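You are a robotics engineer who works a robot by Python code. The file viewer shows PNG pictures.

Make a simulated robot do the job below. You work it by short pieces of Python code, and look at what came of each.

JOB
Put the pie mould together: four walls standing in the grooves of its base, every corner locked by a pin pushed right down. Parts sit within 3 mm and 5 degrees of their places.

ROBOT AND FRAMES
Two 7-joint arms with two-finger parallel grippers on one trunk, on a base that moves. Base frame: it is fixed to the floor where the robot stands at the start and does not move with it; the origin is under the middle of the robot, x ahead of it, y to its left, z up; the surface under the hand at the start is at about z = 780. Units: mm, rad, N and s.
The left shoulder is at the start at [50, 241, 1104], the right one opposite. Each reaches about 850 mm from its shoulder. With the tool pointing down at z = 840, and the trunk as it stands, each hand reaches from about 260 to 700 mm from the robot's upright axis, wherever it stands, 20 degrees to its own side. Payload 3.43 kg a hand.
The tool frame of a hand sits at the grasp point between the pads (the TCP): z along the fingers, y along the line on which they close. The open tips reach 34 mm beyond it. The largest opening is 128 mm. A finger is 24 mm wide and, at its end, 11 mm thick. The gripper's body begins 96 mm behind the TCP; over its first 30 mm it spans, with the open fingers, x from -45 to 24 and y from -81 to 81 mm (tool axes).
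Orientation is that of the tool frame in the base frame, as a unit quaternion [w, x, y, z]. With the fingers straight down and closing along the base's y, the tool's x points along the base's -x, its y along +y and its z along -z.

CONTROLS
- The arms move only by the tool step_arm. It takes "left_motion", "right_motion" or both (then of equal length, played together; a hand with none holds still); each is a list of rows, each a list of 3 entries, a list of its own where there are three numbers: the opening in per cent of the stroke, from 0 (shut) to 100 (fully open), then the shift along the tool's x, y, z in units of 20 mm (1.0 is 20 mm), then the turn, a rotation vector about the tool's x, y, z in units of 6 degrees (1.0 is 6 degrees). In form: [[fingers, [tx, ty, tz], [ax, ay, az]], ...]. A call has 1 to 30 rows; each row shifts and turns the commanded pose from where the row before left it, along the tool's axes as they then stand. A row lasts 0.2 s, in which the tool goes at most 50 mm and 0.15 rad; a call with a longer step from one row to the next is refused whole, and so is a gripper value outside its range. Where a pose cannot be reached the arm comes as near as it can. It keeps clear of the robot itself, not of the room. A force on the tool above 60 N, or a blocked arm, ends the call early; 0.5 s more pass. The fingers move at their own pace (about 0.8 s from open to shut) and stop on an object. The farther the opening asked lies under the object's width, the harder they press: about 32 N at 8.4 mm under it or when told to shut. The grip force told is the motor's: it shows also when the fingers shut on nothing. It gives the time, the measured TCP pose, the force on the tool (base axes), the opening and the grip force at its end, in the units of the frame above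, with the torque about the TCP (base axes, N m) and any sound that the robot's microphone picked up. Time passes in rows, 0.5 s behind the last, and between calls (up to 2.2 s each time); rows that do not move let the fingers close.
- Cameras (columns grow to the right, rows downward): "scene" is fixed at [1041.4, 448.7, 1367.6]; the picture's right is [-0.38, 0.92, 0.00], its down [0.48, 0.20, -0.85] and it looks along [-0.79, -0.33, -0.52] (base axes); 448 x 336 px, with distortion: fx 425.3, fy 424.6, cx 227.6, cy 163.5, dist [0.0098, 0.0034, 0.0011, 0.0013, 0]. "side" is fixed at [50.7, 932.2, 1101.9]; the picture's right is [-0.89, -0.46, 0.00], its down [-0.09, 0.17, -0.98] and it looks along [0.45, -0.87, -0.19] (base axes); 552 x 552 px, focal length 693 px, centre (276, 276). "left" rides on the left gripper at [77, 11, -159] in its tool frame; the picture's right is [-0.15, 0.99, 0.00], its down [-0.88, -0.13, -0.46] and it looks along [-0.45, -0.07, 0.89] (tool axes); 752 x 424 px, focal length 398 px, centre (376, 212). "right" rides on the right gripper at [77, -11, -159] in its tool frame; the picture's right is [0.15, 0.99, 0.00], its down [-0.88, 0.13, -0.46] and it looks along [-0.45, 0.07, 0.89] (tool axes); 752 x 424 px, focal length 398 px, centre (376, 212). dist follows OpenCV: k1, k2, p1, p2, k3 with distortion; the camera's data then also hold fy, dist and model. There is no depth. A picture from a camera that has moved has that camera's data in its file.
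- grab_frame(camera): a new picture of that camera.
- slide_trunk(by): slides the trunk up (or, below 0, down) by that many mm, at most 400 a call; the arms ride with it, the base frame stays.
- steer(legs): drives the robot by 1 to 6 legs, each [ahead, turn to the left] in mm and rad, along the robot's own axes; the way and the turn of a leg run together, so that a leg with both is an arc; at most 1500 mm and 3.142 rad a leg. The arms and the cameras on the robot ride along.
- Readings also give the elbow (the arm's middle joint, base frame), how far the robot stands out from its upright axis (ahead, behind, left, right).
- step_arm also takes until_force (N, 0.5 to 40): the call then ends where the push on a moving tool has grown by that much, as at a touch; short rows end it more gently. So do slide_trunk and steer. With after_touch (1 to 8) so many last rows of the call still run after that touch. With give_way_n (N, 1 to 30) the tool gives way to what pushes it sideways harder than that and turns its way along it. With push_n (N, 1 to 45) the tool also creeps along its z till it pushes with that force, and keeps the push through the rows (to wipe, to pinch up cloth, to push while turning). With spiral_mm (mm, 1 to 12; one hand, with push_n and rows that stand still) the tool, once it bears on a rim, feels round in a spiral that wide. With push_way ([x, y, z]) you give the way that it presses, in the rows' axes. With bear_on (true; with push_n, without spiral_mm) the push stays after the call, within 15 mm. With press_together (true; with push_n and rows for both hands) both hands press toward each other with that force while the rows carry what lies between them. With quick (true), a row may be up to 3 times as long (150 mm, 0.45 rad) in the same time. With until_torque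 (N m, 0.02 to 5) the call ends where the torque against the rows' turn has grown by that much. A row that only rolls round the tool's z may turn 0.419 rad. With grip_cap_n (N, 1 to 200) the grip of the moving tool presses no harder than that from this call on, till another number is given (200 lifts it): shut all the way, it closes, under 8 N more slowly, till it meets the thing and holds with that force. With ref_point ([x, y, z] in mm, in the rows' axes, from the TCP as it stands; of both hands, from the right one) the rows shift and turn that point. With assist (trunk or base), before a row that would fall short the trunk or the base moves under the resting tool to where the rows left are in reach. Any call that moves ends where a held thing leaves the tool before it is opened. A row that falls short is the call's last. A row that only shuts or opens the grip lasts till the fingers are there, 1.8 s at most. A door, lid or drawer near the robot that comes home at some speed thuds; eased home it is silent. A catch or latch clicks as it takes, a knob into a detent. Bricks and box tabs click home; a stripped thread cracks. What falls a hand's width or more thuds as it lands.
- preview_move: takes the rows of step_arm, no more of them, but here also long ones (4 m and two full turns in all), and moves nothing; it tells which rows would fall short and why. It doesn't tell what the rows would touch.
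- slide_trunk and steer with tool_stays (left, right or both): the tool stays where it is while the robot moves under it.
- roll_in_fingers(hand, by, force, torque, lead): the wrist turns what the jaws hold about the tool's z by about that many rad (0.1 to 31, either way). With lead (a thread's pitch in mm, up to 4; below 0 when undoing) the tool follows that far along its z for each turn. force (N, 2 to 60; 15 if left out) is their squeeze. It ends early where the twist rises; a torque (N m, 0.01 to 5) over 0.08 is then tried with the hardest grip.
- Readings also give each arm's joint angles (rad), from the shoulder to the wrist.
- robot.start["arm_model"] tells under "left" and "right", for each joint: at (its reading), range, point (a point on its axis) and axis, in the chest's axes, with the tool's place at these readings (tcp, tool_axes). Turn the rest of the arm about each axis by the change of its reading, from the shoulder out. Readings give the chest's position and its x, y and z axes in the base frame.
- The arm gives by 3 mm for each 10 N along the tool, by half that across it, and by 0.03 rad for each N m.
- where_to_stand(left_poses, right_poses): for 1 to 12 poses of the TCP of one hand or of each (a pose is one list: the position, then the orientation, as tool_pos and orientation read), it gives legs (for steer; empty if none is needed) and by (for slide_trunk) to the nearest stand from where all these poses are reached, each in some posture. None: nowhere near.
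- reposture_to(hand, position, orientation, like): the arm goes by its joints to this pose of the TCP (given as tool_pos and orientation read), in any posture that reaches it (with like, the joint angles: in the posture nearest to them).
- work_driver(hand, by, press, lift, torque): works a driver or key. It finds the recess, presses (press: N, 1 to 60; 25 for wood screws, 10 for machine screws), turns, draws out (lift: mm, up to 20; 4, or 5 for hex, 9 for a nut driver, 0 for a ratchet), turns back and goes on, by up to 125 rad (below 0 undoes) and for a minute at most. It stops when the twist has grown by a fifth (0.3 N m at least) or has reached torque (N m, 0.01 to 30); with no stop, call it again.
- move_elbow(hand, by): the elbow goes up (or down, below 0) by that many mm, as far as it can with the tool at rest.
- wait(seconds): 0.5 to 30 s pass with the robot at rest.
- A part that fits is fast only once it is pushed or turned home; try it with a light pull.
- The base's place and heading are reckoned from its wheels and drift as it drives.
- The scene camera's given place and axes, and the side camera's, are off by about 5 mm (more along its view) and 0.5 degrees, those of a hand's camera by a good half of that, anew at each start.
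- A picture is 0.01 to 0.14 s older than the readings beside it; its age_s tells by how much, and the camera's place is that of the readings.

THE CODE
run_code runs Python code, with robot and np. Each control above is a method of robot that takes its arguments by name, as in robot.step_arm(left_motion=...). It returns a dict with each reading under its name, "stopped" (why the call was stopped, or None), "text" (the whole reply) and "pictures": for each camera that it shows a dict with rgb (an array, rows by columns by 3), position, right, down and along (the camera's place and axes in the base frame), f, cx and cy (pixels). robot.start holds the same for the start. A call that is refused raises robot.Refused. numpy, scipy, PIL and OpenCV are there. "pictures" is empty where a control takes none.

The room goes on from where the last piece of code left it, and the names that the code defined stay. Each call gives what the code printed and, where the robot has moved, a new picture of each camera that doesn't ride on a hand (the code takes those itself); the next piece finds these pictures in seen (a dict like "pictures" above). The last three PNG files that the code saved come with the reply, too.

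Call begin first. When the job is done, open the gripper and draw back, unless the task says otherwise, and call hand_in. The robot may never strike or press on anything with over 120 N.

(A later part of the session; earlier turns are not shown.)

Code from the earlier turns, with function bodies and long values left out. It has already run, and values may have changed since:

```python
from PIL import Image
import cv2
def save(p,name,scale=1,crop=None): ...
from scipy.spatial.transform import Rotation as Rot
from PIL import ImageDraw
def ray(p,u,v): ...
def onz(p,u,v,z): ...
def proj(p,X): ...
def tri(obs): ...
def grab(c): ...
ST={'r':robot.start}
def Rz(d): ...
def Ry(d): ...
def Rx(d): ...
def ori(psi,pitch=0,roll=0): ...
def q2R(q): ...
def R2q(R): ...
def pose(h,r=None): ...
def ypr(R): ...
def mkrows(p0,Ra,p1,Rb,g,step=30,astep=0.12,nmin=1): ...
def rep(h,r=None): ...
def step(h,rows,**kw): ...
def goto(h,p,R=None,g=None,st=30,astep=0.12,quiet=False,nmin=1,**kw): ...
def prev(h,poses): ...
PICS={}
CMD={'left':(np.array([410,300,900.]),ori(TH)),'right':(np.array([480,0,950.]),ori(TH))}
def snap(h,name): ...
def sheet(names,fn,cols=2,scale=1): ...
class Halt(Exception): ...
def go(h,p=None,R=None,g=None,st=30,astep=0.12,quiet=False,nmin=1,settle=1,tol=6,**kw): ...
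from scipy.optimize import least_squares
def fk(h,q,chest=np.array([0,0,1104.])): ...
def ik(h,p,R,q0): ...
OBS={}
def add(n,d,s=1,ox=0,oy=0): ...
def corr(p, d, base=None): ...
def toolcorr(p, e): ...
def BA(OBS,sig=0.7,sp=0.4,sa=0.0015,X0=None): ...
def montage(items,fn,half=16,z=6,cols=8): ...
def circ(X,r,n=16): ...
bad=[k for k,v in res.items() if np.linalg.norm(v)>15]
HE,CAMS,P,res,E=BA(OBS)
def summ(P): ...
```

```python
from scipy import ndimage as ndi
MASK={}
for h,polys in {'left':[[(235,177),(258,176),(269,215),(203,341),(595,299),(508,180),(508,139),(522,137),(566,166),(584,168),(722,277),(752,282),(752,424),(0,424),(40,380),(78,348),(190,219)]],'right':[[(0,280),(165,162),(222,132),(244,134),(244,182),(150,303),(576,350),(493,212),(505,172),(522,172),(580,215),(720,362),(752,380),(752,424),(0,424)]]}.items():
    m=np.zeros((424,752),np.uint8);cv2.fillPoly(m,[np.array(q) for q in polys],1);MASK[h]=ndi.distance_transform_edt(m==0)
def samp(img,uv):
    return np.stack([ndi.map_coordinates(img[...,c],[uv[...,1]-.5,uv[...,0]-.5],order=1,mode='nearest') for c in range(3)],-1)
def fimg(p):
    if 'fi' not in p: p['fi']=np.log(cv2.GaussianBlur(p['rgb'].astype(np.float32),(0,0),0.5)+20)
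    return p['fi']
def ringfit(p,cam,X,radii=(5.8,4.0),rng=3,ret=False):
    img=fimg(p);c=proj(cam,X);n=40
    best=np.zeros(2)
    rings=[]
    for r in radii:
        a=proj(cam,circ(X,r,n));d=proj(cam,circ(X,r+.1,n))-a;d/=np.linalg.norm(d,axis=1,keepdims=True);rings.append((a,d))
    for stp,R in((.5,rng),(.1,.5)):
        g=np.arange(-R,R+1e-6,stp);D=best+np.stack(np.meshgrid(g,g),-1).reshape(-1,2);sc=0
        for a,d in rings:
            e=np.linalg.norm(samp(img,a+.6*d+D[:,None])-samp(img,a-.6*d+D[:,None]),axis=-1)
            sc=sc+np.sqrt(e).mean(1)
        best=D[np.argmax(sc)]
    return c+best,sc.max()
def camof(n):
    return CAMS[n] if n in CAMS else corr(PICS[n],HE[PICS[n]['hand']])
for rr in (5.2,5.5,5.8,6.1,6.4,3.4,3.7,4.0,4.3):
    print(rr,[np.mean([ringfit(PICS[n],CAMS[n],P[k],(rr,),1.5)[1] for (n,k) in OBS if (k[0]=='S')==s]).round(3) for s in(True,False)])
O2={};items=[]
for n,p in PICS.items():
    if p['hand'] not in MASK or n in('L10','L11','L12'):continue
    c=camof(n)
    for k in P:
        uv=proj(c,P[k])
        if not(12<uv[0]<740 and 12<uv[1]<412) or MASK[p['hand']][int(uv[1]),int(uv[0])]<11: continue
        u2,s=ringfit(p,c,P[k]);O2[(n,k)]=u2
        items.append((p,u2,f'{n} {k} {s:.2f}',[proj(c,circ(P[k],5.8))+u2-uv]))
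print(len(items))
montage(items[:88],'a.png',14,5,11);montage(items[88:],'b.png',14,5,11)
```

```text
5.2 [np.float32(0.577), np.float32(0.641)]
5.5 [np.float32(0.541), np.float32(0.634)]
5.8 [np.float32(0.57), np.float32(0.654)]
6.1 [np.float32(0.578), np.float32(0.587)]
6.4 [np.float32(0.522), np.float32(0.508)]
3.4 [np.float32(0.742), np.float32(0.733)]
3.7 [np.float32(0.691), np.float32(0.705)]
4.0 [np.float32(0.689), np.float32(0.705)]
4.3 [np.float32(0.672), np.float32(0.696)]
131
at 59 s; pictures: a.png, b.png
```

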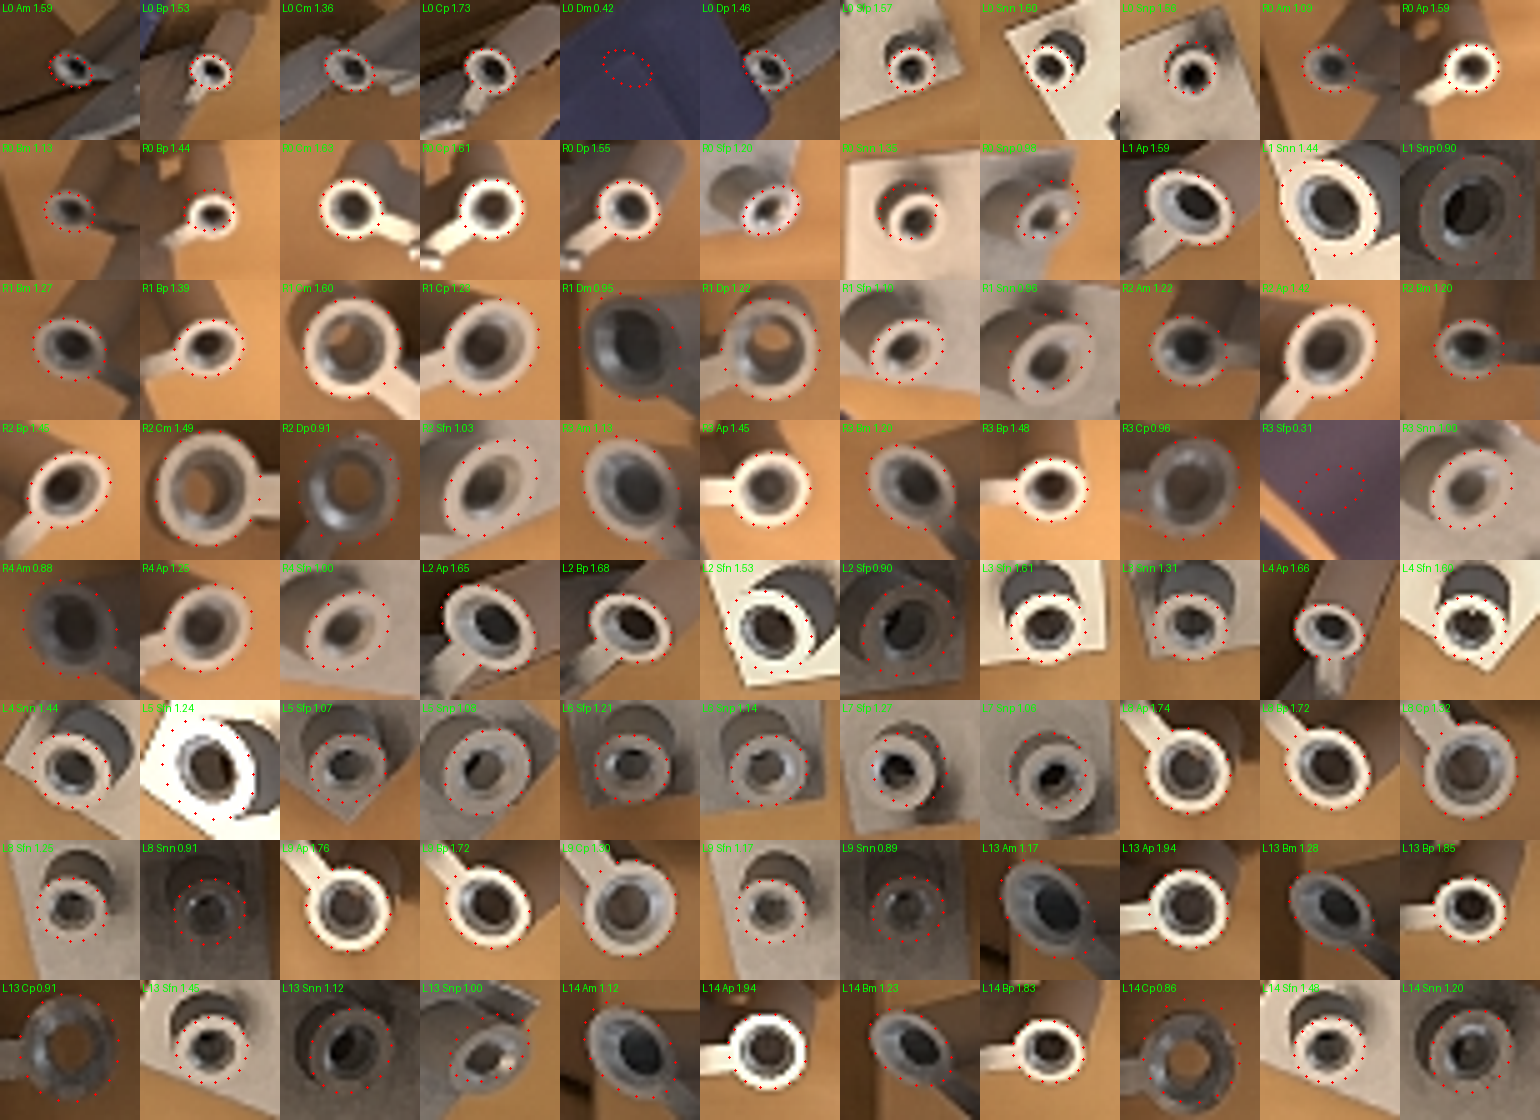

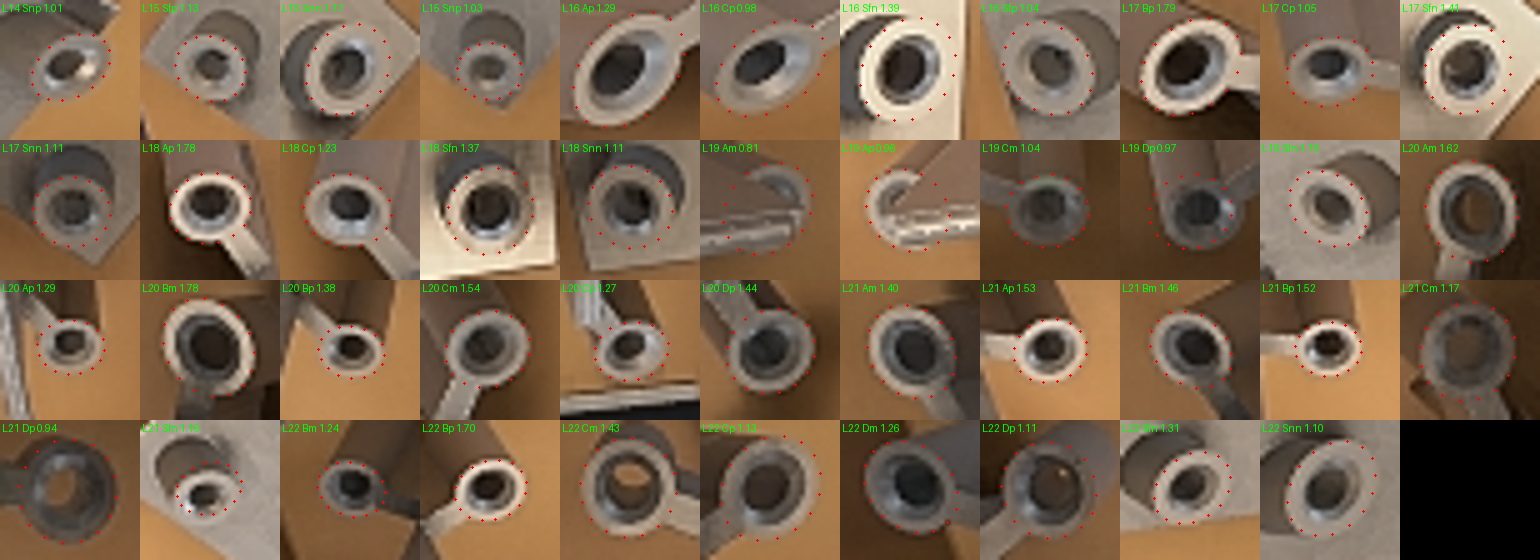

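```python
skip={('L0','Dm'),('R3','Sfp'),('L19','Am'),('L19','Ap'),('L0','Dp')}
for it in range(2):
    O3={}
    for (n,k) in O2:
        if (n,k) in skip: continue
        u2,s=ringfit(PICS[n],camof(n),P[k],(5.5,3.7),3 if it==0 else 1.5);O3[(n,k)]=u2
    HE,CAMS,P,res,E=BA(O3,sig=0.35,sp=0.4,sa=0.0012,X0=P)
    print([(k,v) for k,v in res.items() if np.linalg.norm(v)>1])
summ(P)
for n in E: print(n,E[n][:3],np.degrees(E[n][3:]),PICS[n]['tp']-PICS[n].get('cp',PICS[n]['tp']))
```

```text
rms px 0.5035553914809584 E rms [0.56 0.53 0.45 0.74 0.92 0.7 ]
left [-1.6   0.49 -5.01 -0.33 -9.04 -0.06] +- [0.33 1.08 2.06 1.2  1.02 1.02]
right [-0.05  0.17  2.69 -2.28  4.58  2.86] +- [0.53 1.17 2.05 1.76 1.42 1.31]
[(('L0', 'Sfp'), array([-0.53, -0.92])), (('L0', 'Snp'), array([0.37, 1.05])), (('R0', 'Bp'), array([0.65, 1.11])), (('R0', 'Sfp'), array([ 0.11, -1.38])), (('R1', 'Sfn'), array([ 1.49, -0.27])), (('R1', 'Snn'), array([-0.43,  1.92])), (('R3', 'Snn'), array([1.08, 0.82])), (('L7', 'Sfp'), array([-1.91, -0.68])), (('L7', 'Snp'), array([3.82, 1.68])), (('L9', 'Snn'), array([ 1.37, -0.26])), (('L14', 'Cp'), array([-0.44,  1.09])), (('L17', 'Sfn'), array([1.82, 2.37]))]
rms px 0.31268156551369697 E rms [0.62 0.5  0.44 0.79 0.57 0.65]
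left [-1.36 -0.91 -2.87 -0.93 -9.8   0.08] +- [0.32 1.06 2.   1.18 0.99 0.99]
right [-0.07 -0.66  4.66 -0.69  4.15  3.43] +- [0.53 1.14 2.01 1.75 1.4  1.27]
[(('R0', 'Bp'), array([0.64, 1.3 ])), (('R1', 'Sfn'), array([ 1.41, -0.31])), (('R1', 'Snn'), array([-0.08,  1.44])), (('R3', 'Snn'), array([0.99, 0.76]))]
Am [542.89 -88.89 834.07]
Ap [492.5  114.89 833.23]
Bm [610.61 -72.16 833.87]
Bp [560.4  131.63 833.41]
Cm [443.77  10.08 864.92]
Cp [422.12  97.44 865.14]
Dm [ 473.93 -108.85  859.66]
Dp [450.9  -18.78 864.64]
Sfn [478.21 193.76 808.86]
Sfp [426.93 397.99 809.25]
Snn [390.45 172.08 808.69]
Snp [339.13 377.3  806.53]
Snn Snp 211.55 104.04 [364.79 274.69 807.61]
Sfn Sfp 210.57 104.09 [452.57 295.87 809.05]
Snn Sfn 90.4 13.88 [434.33 182.92 808.77]
Snp Sfp 90.25 13.26 [383.03 387.64 807.89]
Am Ap 209.92 103.89 [517.69  13.   833.65]
Bm Bp 209.88 103.84 [585.51  29.74 833.64]
Cm Cp 90.0 103.92 [432.95  53.76 865.03]
Dm Dp 93.1 104.34 [462.41 -63.82 862.15]
L0 [ 0.07 -0.22  0.04] [-0.    0.01 -0.  ] [0. 0. 0.]
L1 [-1.07  0.35 -0.85] [0.02 0.01 0.07] [ 1.6 -0.5 -1.1]
L13 [ 0.03  0.17 -0.23] [-0.05 -0.   -0.06] [-24.9 190.4   1.2]
L14 [-1.12 -0.46 -0.97] [ 0.05  0.08 -0.06] [7.1 4.7 0.7]
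L15 [ 0.81 -0.25  0.23] [-0.03 -0.06 -0.04] [1.9 0.4 0.1]
L16 [-0.12  0.68  0.83] [0.02 0.   0.03] [ 0.6 -0.4  0.9]
L17 [ 0.03 -0.29  0.1 ] [-0.02 -0.    0.  ] [-0.3 -0.2  0.3]
L18 [ 0.45 -0.21 -0.3 ] [-0.01 -0.02  0.  ] [-1.6 -0.8 -0.3]
L19 [ 0.24 -0.83 -0.44] [-0.07 -0.02  0.  ] [ 1.3 -0.1 -1.6]
L2 [ 0.75 -0.63 -0.03] [-0.06 -0.05 -0.  ] [ 0.4 -0.5 -2.7]
L20 [-0.29  0.5   0.26] [0.05 0.01 0.  ] [-0.9 -0.7 -1.5]
L21 [-0.22  1.37 -0.15] [0.   0.01 0.04] [ 0.8 -0.4 -1. ]
L22 [ 1.16 -0.6   0.88] [-0.03 -0.06  0.07] [-0.7  0.  -0.6]
L3 [-1.01 -0.03 -0.03] [-0.    0.04 -0.03] [0.4 0.7 2.1]
L4 [0.05 0.34 0.1 ] [ 0.01 -0.01  0.01] [ 1.8 -1.2  2.2]
L5 [-0.34  0.12  0.23] [ 0.01  0.02 -0.  ] [ 0.2 -0.7  0.4]
L6 [0.48 0.31 0.18] [ 0.02 -0.02 -0.02] [ 0.7 -1.3  1. ]
L7 [-0.41 -0.43  0.05] [-0.03  0.03 -0.01] [ 1.4 -1.1  1.6]
L8 [ 0.51 -0.33 -0.07] [-0.01 -0.05 -0.01] [-0.9  1.8  1.3]
L9 [0.14 0.19 0.1 ] [ 0.02 -0.02 -0.  ] [-28.8  69.5   0.9]
R0 [-0.68  0.41  0.18] [-0.01 -0.01  0.  ] [0. 0. 0.]
R1 [ 0.8   0.1  -0.16] [ 0.01 -0.   -0.07] [0.6 0.9 1.5]
R2 [-0.89 -0.73 -0.89] [-0.13  0.06  0.09] [ 1.   0.3 -0.6]
R3 [0.59 0.15 0.4 ] [ 0.03  0.01 -0.  ] [1.4 1.6 0.2]
R4 [-0.29  0.64  0.16] [ 0.11  0.02 -0.01] [1.  0.2 0.8]
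at 59 s; pictures: none, as the robot has not moved
```

```python
def build(x):
    Pm={}
    c=x[0:3];R=Rz(x[3])
    for k,(a,b) in dict(Snn=(-45,-105),Sfn=(45,-105),Snp=(-45,105),Sfp=(45,105)).items():Pm[k]=c+R@[a,b,0]
    for i,(w,L) in enumerate([('A',105),('B',105),('C',45),('D',45)]):
        y=x[4+3*i:7+3*i];c=np.array([y[0],y[1],x[16+(i>1)]]);R=Rz(y[2])
        Pm[w+'m']=c+R@[0,-L,0];Pm[w+'p']=c+R@[0,L,0]
    return Pm
def BA2(OBS,x0,sig=0.3,sp=0.65,sa=0.0012):
    views=sorted({k[0] for k in OBS})
    by={n:([k for (nn,k) in OBS if nn==n],np.array([uv for (nn,k),uv in OBS.items() if nn==n])) for n in views}
    sc=np.array([1,1,1,1e-3,1e-3,1e-3]);nv=len(views)
    def f(x):
        he={'left':x[:6]*sc,'right':x[6:12]*sc};E=x[12:12+6*nv].reshape(-1,6)*sc;Pm=build(x[12+6*nv:]);res=[]
        for i,n in enumerate(views):
            c=corr(toolcorr(PICS[n],E[i]),he[PICS[n]['hand']])
            res.append(((proj(c,np.array([Pm[k] for k in by[n][0]]))-by[n][1])/sig).ravel())
        res.append((E/np.array([sp]*3+[sa]*3)).ravel())
        for h in he: res.append(he[h]/np.array([2,2,3,.006,.006,.006]))
        return np.concatenate(res)
    s=least_squares(f,np.r_[np.zeros(12+6*nv),x0],loss='soft_l1',f_scale=2);x=s.x
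    he={'left':x[:6]*sc,'right':x[6:12]*sc};E=x[12:12+6*nv].reshape(-1,6)*sc;Pm=build(x[12+6*nv:])
    cams={n:corr(toolcorr(PICS[n],E[i]),he[PICS[n]['hand']]) for i,n in enumerate(views)}
    res={k:proj(cams[k[0]],Pm[k[1]])-uv for k,uv in OBS.items()}
    sd=np.sqrt(np.diag(np.linalg.inv(s.jac.T@s.jac)))
    print('rms',np.sqrt(np.mean(np.array(list(res.values()))**2)),'E',np.sqrt((E**2).mean(0))/sc);print(x[:12],sd[:12]);print(x[12+6*nv:],sd[12+6*nv:])
    return he,cams,Pm,res,x[12+6*nv:]
XM=np.array([408.7,285.3,808.6,14,517.7,13,13.9,585.5,29.7,13.9,433,53.8,13.9,462,-63,13.9,833.6,865])
for it in range(2):
    HE,CAMS,P,res,XM=BA2(O3,XM)
    if it==0: O3={(n,k):ringfit(PICS[n],CAMS[n],P[k],(5.5,3.7),1.0)[0] for (n,k) in O3}
print([(k,v) for k,v in res.items() if np.linalg.norm(v)>.8])
BC=XM[:3].copy();TH=XM[3];RB=Rz(TH)
def B(u,v,z): return np.array([BC[0],BC[1],0])+RB@np.array([u,v,z],float)
def toB(X): return (np.array(X)-[BC[0],BC[1],0])@RB
for k in P: print(k,toB(P[k]))
def ortho(p,cam,z,ur,vr,s=4,grid=10,marks=[]):
    # picture: right = +v, down = +u
    us=np.arange(ur[0],ur[1],1/s)+.5/s;vs=np.arange(vr[0],vr[1],1/s)+.5/s
    V,U=np.meshgrid(vs,us);X=np.stack([U,V,0*U+z],-1)@RB.T+[BC[0],BC[1],0]
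    uv=(proj(cam,X)-.5).astype(np.float32)
    im=Image.fromarray(cv2.remap(p['rgb'],uv[...,0],uv[...,1],cv2.INTER_CUBIC));d=ImageDraw.Draw(im)
    for u in range(int(np.ceil(ur[0]/grid))*grid,ur[1],grid):
        y=(u-ur[0])*s;d.line((0,y,8,y),fill=(0,255,0));d.text((10,y-5),str(u),fill=(0,255,0))
        for v in range(int(np.ceil(vr[0]/grid))*grid,vr[1],grid):
            x=(v-vr[0])*s;d.point((x,y),fill=(0,255,0));d.point((x+1,y),fill=(0,255,0))
    for v in range(int(np.ceil(vr[0]/grid))*grid,vr[1],grid):
        x=(v-vr[0])*s;d.line((x,0,x,8),fill=(0,255,0));d.text((x-8,10),str(v),fill=(0,255,0))
    for (u,v) in marks:
        x=(v-vr[0])*s;y=(u-ur[0])*s;d.line((x-4,y,x+4,y),fill=(255,0,0));d.line((x,y-4,x,y+4),fill=(255,0,0))
    return np.array(im)
save(np.vstack([ortho(PICS[n],CAMS[n],XM[2],(-60,60),(-120,120),6) for n in('L1','L16')]),'a.png')
save(np.vstack([ortho(PICS[n],CAMS[n],XM[17],(-60,130),(-410,-160),5) for n in('L20','L22')]),'b.png')
```

```text
rms 0.33895532480159457 E [0.68 0.66 0.58 0.71 0.48 0.79]
[-1.63 -0.79 -3.12 -1.52 -8.92  0.01  0.05 -0.38  4.5  -0.67  5.09  4.09] [0.31 1.   1.92 1.02 0.94 1.2  0.54 1.08 1.94 1.55 1.32 1.41]
[408.84 284.99 809.76  14.05 517.69  13.34  13.93 585.5   30.12  13.88 432.96  54.09  13.86 461.58 -62.16  13.8  833.96 865.79] [0.21 0.19 2.15 0.08 0.29 0.22 0.08 0.28 0.27 0.09 0.25 0.2  0.1  0.38 0.22 0.14 2.15 2.14]
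rms 0.31967303744416575 E [0.67 0.66 0.58 0.68 0.47 0.76]
[-1.63 -0.9  -3.   -1.63 -8.95  0.06  0.19 -0.12  4.65  0.52  4.46  4.16] [0.31 1.   1.92 1.02 0.93 1.2  0.54 1.08 1.94 1.55 1.31 1.41]
[408.83 284.98 809.61  14.05 517.67  13.31  13.91 585.45  30.05  13.85 432.96  54.06  13.85 461.65 -62.16  13.9  833.78 865.62] [0.21 0.19 2.15 0.08 0.3  0.22 0.08 0.29 0.27 0.09 0.25 0.2  0.1  0.38 0.22 0.14 2.15 2.14]
[(('L0', 'Am'), array([ 0.52, -0.73])), (('L0', 'Bp'), array([0.81, 0.61])), (('L0', 'Sfp'), array([-0.46, -0.8 ])), (('L0', 'Snp'), array([0.13, 1.4 ])), (('R0', 'Bp'), array([0.89, 1.24])), (('R0', 'Sfp'), array([-0.08, -1.19])), (('R0', 'Snp'), array([-0.08,  0.99])), (('R1', 'Snn'), array([0.9 , 1.05])), (('R3', 'Snn'), array([0.87, 0.83])), (('L13', 'Snn'), array([-0.86, -0.14])), (('L14', 'Snn'), array([-0.78,  0.3 ]))]
Snn [ -45.   -105.    809.61]
Sfn [  45.   -105.    809.61]
Snp [-45.   105.   809.61]
Sfp [ 45.   105.   809.61]
Am [  39.36 -394.97  833.78]
Ap [  39.88 -184.97  833.78]
Bm [ 109.07 -395.19  833.78]
Bp [ 109.8  -185.19  833.78]
Cm [ -32.83 -274.86  865.62]
Cp [ -32.5  -184.86  865.62]
Dm [ -33.17 -394.57  865.62]
Dp [ -32.93 -304.58  865.62]
at 59 s; pictures: a.png, b.png
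```

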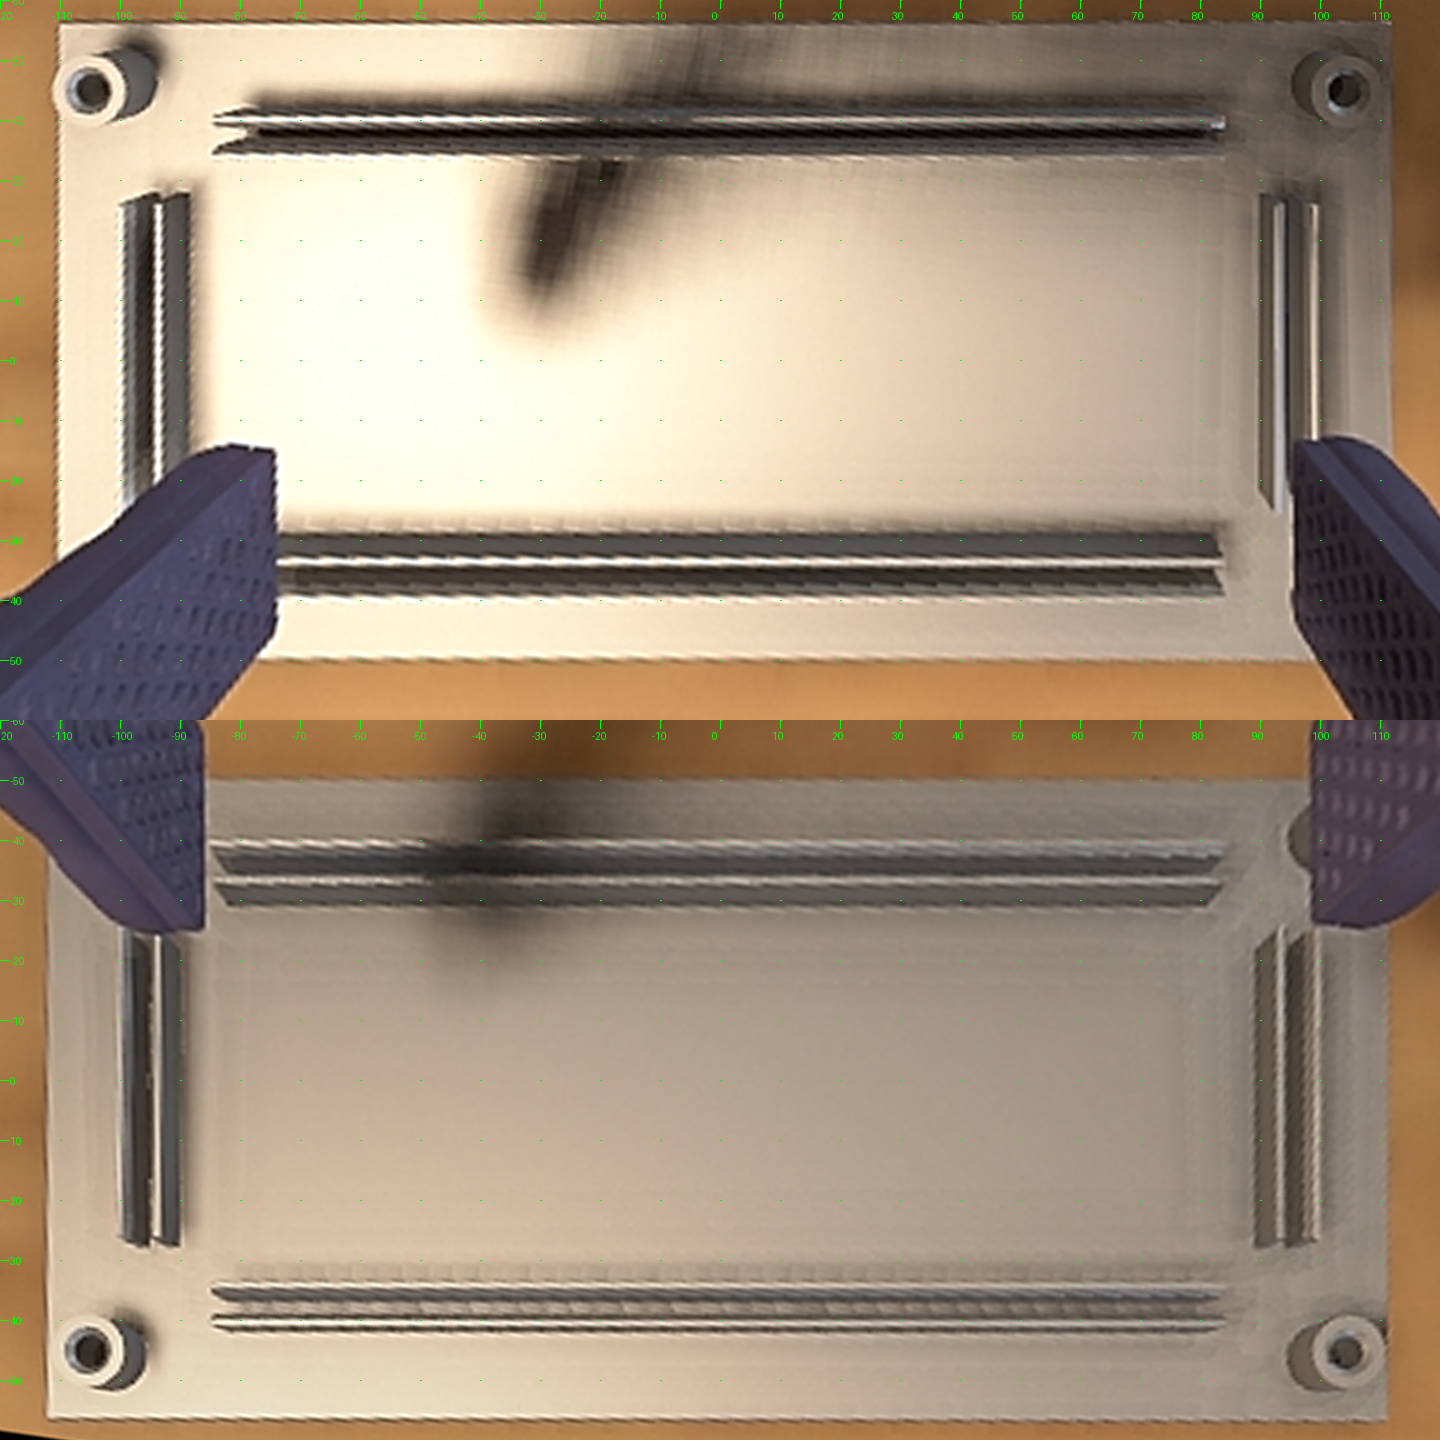

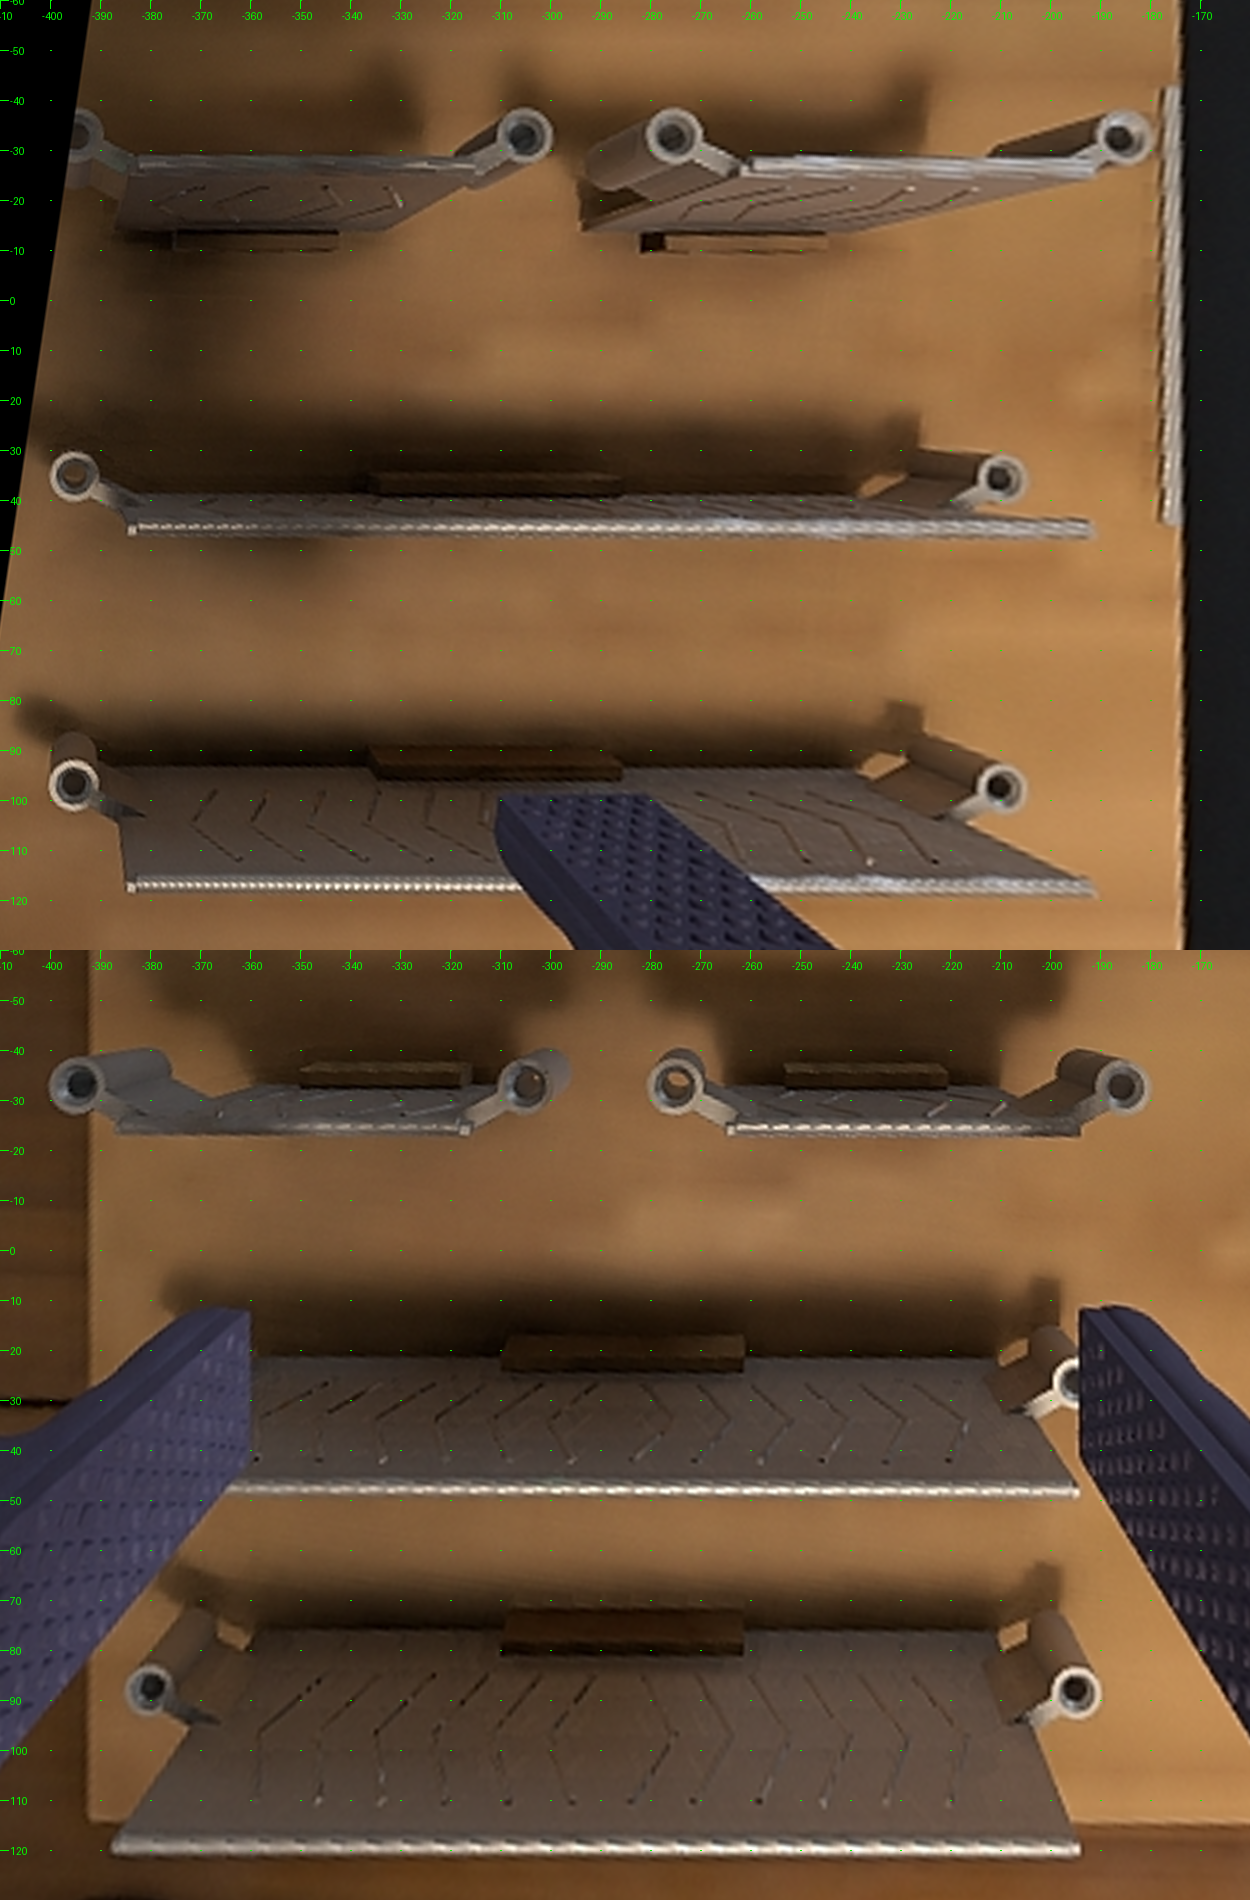

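```python
PW=13.9
go('left',B(48.5,-290,935),ori(PW+90),g=25,settle=2)
p=snap('left','A0');c=camof('A0')
def draw(p,c,polys,fn=None,s=2,crop=None):
    im=Image.fromarray(p['rgb']);crop=crop or (0,0,im.width,im.height)
    im=im.crop(crop);im=im.resize((int(im.width*s),int(im.height*s)),Image.BICUBIC);d=ImageDraw.Draw(im)
    for X in polys:
        for q in np.atleast_2d(proj(c,X)):
            x,y=(q-crop[:2])*s;d.ellipse((x-1,y-1,x+1,y+1),fill=(255,0,0))
    if fn: im.save(fn)
    return np.array(im)
def line(a,b,n=20): return np.linspace(a,b,n)
draw(p,c,[circ(P[k],5.5) for k in P],'a.png')
go('left',B(48.5,-290,866),st=15,settle=2)
p=snap('left','A1');c=camof('A1')
draw(p,c,[circ(P[k],5.5) for k in P],'b.png');
```

```text
left t 62.5 pos [526.2  15.1 932.1] err [-0.1  -0.34 -2.9 ] aerr [0.16 0.02 0.07] F [-0.4, -0.1, -0.7] T [-0.01, 0.0, -0.01] w 31.4 0.1 j7 -0.298
left t 64.0 pos [527.7  17.2 864.7] err [ 1.4   1.76 -1.3 ] aerr [ 0.    0.   -0.09] F [-0.3, -0.8, 0.4] T [0.01, -0.02, 0.01] w 31.4 0.0 j7 -0.29
at 64 s; pictures: scene, side, a.png, b.png
```

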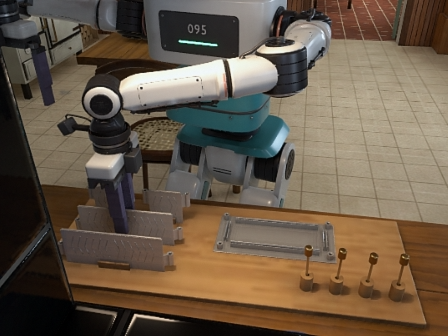

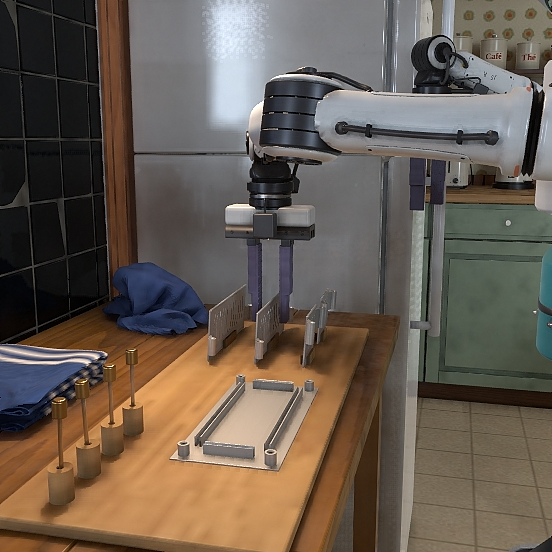

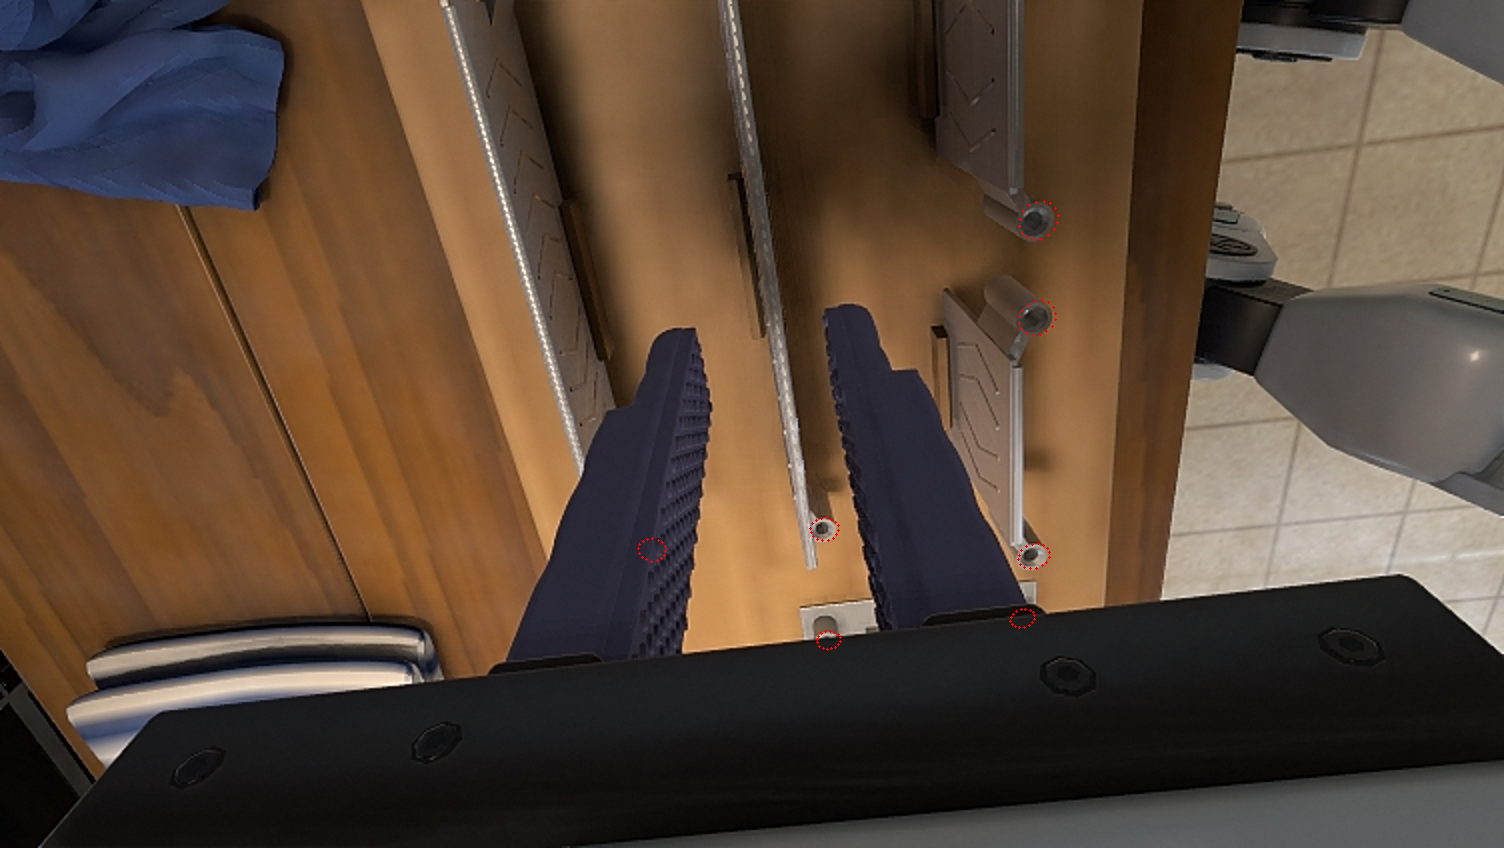

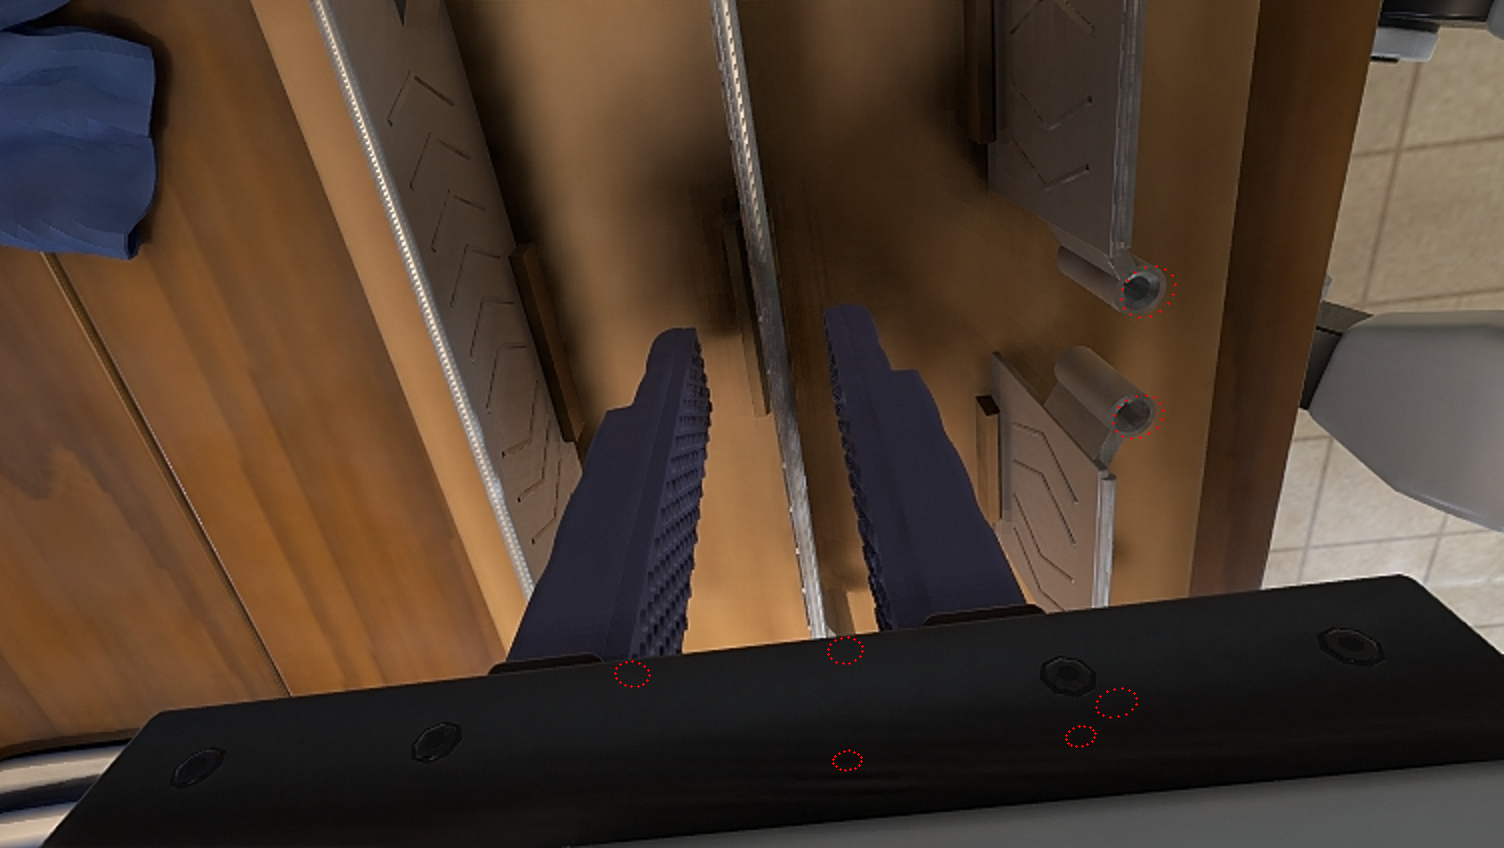

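```python
def locate(n,keys,rng=5,PP=None,sp=0.8,sa=0.0012,show=None,quiet=False):
    PP=PP or P
    p=PICS[n];he=HE[p['hand']];c=corr(p,he)
    for it in range(2):
        ob=[ringfit(p,c,PP[k],(5.5,3.7),rng if it==0 else 1)[0] for k in keys];X=np.array([PP[k] for k in keys])
        sc=np.array([1,1,1,1e-3,1e-3,1e-3])
        f=lambda x:np.r_[((proj(corr(toolcorr(p,x*sc),he),X)-ob)/0.3).ravel(),x*sc/np.array([sp]*3+[sa]*3)]
        s=least_squares(f,np.zeros(6),loss='soft_l1',f_scale=2);e=s.x*sc;c=corr(toolcorr(p,e),he)
    CAMS[n]=c;tp=p['tp']+e[:3];tR=Rot.from_rotvec(e[3:]).as_matrix()@p['tR'];p['vp'],p['vR']=tp,tR
    if not quiet:print(n,'tool(B) vis',toB(tp),'read',toB(p['tp']),'cmd',toB(p['cp']),'ypr',ypr(tR),'res',np.abs(s.fun[:-6]*.3).max().round(2))
    if show: montage([(p,o,k,[proj(c,circ(PP[k],5.5))]) for k,o in zip(keys,ob)],show,20,6,len(keys))
    return tp,tR
locate('A0',['Dp','Cm','Cp','Ap']);locate('A1',['Dp','Cm'],show='b.png')
r=go('left',g=0,settle=0)
r=go('left',settle=2)
p=snap('left','A2');locate('A2',['Dp','Cm'])
draw(p,CAMS['A2'],[circ(P[k],5.5) for k in P],'a.png');
```

```text
A0 tool(B) vis [  47.53 -291.04  932.56] read [  48.33 -290.3   932.1 ] cmd [  48.5 -290.   935. ] ypr [103.96  -0.15  -0.02] res 0.3
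A1 tool(B) vis [  49.07 -288.39  865.06] read [  50.29 -288.63  864.7 ] cmd [  48.5 -290.   866. ] ypr [103.81   0.     0.  ] res 0.08
left t 65.0 pos [528.   17.5 864.5] err [ 1.7   2.06 -1.5 ] aerr [ 0.    0.   -0.09] F [-0.5, 0.4, 0.3] T [0.02, 0.01, 0.01] w 1.6 31.8 j7 -0.288
left t 65.7 pos [528.1  17.5 864.5] err [ 1.8   2.06 -1.5 ] aerr [ 0.    0.   -0.09] F [0.1, 0.1, 0.5] T [-0.01, -0.03, 0.01] w 1.6 32.1 j7 -0.288
A2 tool(B) vis [  49.97 -288.55  865.72] read [  50.75 -288.43  864.5 ] cmd [  48.5 -290.   866. ] ypr [103.78   0.     0.01] res 0.51
at 66 s; pictures: scene, side, b.png, a.png
```

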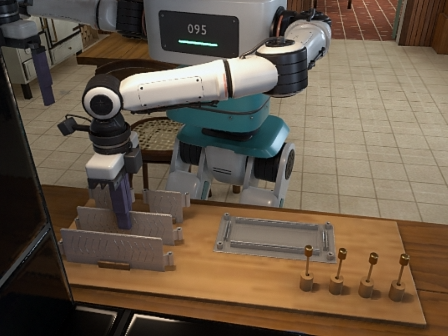

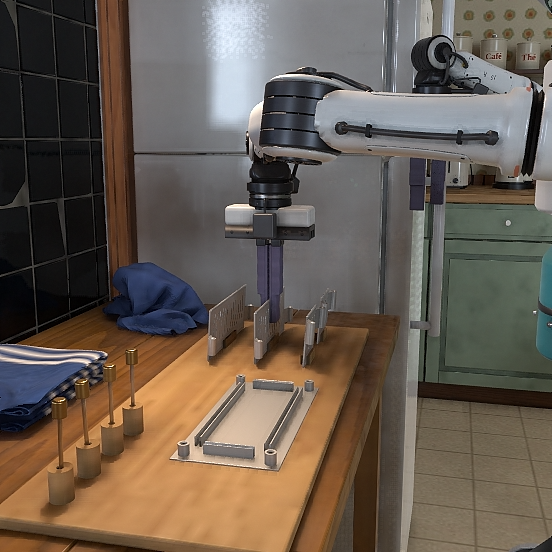

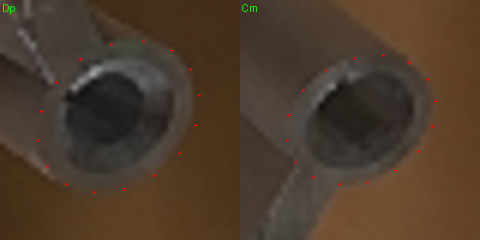

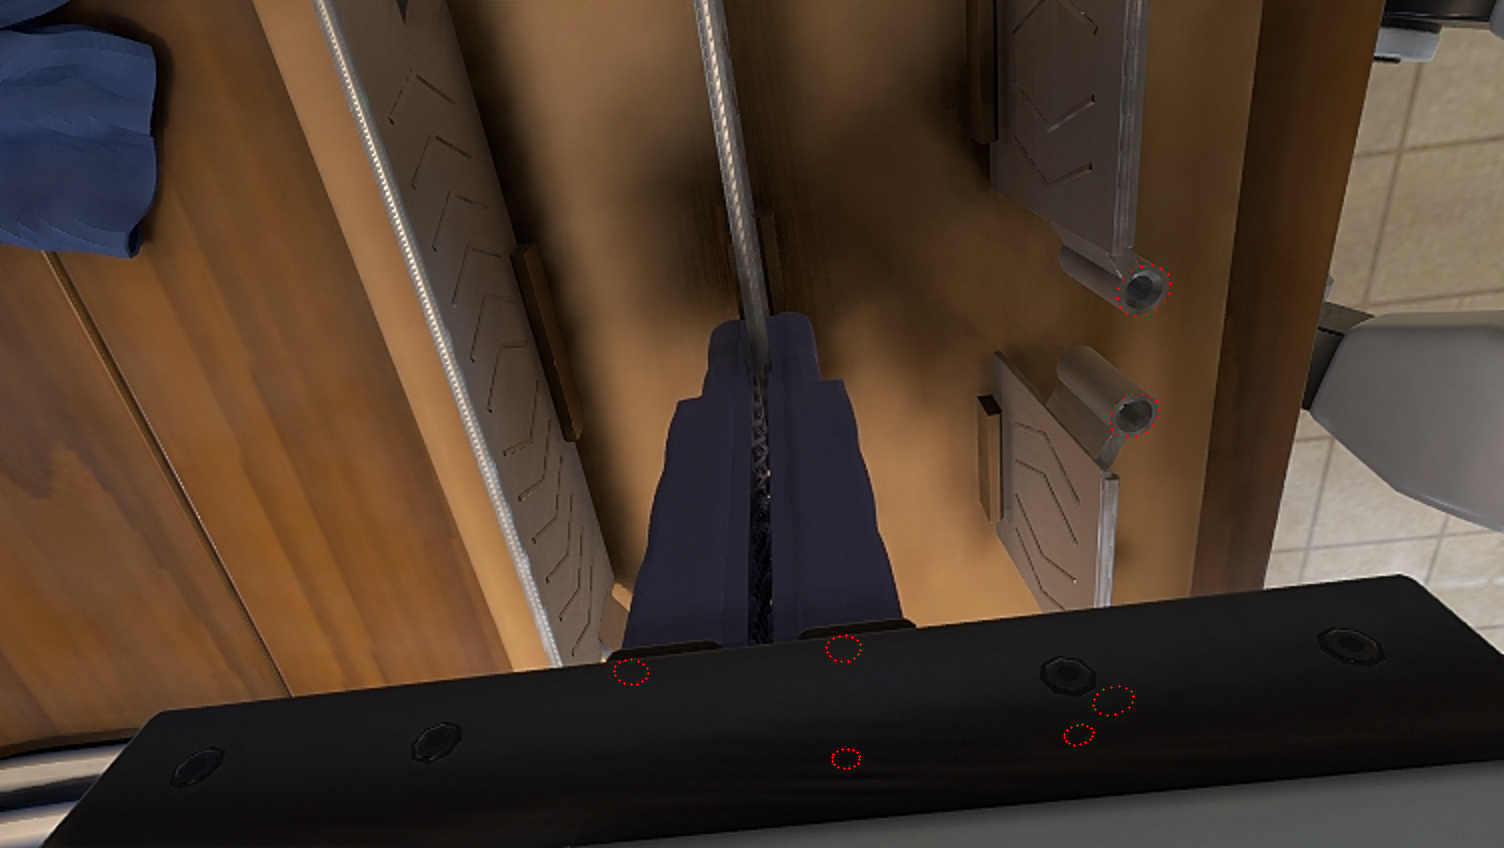

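```python
def rel(h,du=0,dv=0,dz=0,**kw): return go(h,CMD[h][0]+RB@np.array([du,dv,dz],float),**kw)
rel('left',dz=20,st=5)
rel('left',dz=75,st=20)
r=robot.wait(seconds=0.6);ST['r']=r;print(r['left_contact_force'],r['left_torque'])
go('left',B(-37,1.5,960),ori(TH+90),st=25)
go('left',B(-37,1.5,905),st=15,settle=2)
p=snap('left','A3');c=camof('A3')
def rails():
    return [line(B(s*37+e,-84,808.6),B(s*37+e,84,808.6),22) for s in(-1,1) for e in(-3,3)]+[line(B(-26,s*97+e,808.6),B(26,s*97+e,808.6),8) for s in(-1,1) for e in(-3,3)]
SK=['Snn','Sfn','Snp','Sfp']
draw(p,c,[circ(P[k],5.5) for k in SK]+rails(),'a.png');
```

```text
left t 66.9 pos [525.9  13.8 884.9] err [-0.4  -1.64 -1.1 ] aerr [ 0.07  0.09 -0.09] F [-1.1, -0.6, -0.9] T [0.0, -0.03, 0.02] w 1.6 32.6 j7 -0.29
left t 68.3 pos [526.5  15.1 959.7] err [ 0.2  -0.34 -1.3 ] aerr [ 0.    0.   -0.09] F [-0.6, 0.1, -1.1] T [0.02, -0.04, 0.04] w 1.6 31.7 j7 -0.309
[0.4, 0.2, -1.1] [0.0, 0.0, 0.01]
left t 72.1 pos [372.8 278.1 960.6] err [0.22 0.65 0.6 ] aerr [ 0.14  0.18 -0.41] F [0.9, 0.3, -1.2] T [0.0, 0.0, 0.05] w 1.6 31.9 j7 -0.351
left t 73.4 pos [372.3 278.1 903. ] err [-0.28  0.65 -2.  ] aerr [ 0.07  0.09 -0.24] F [-0.8, -0.4, -2.2] T [0.02, 0.03, 0.01] w 1.6 31.5 j7 -0.346
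at 73 s; pictures: scene, side, a.png
```

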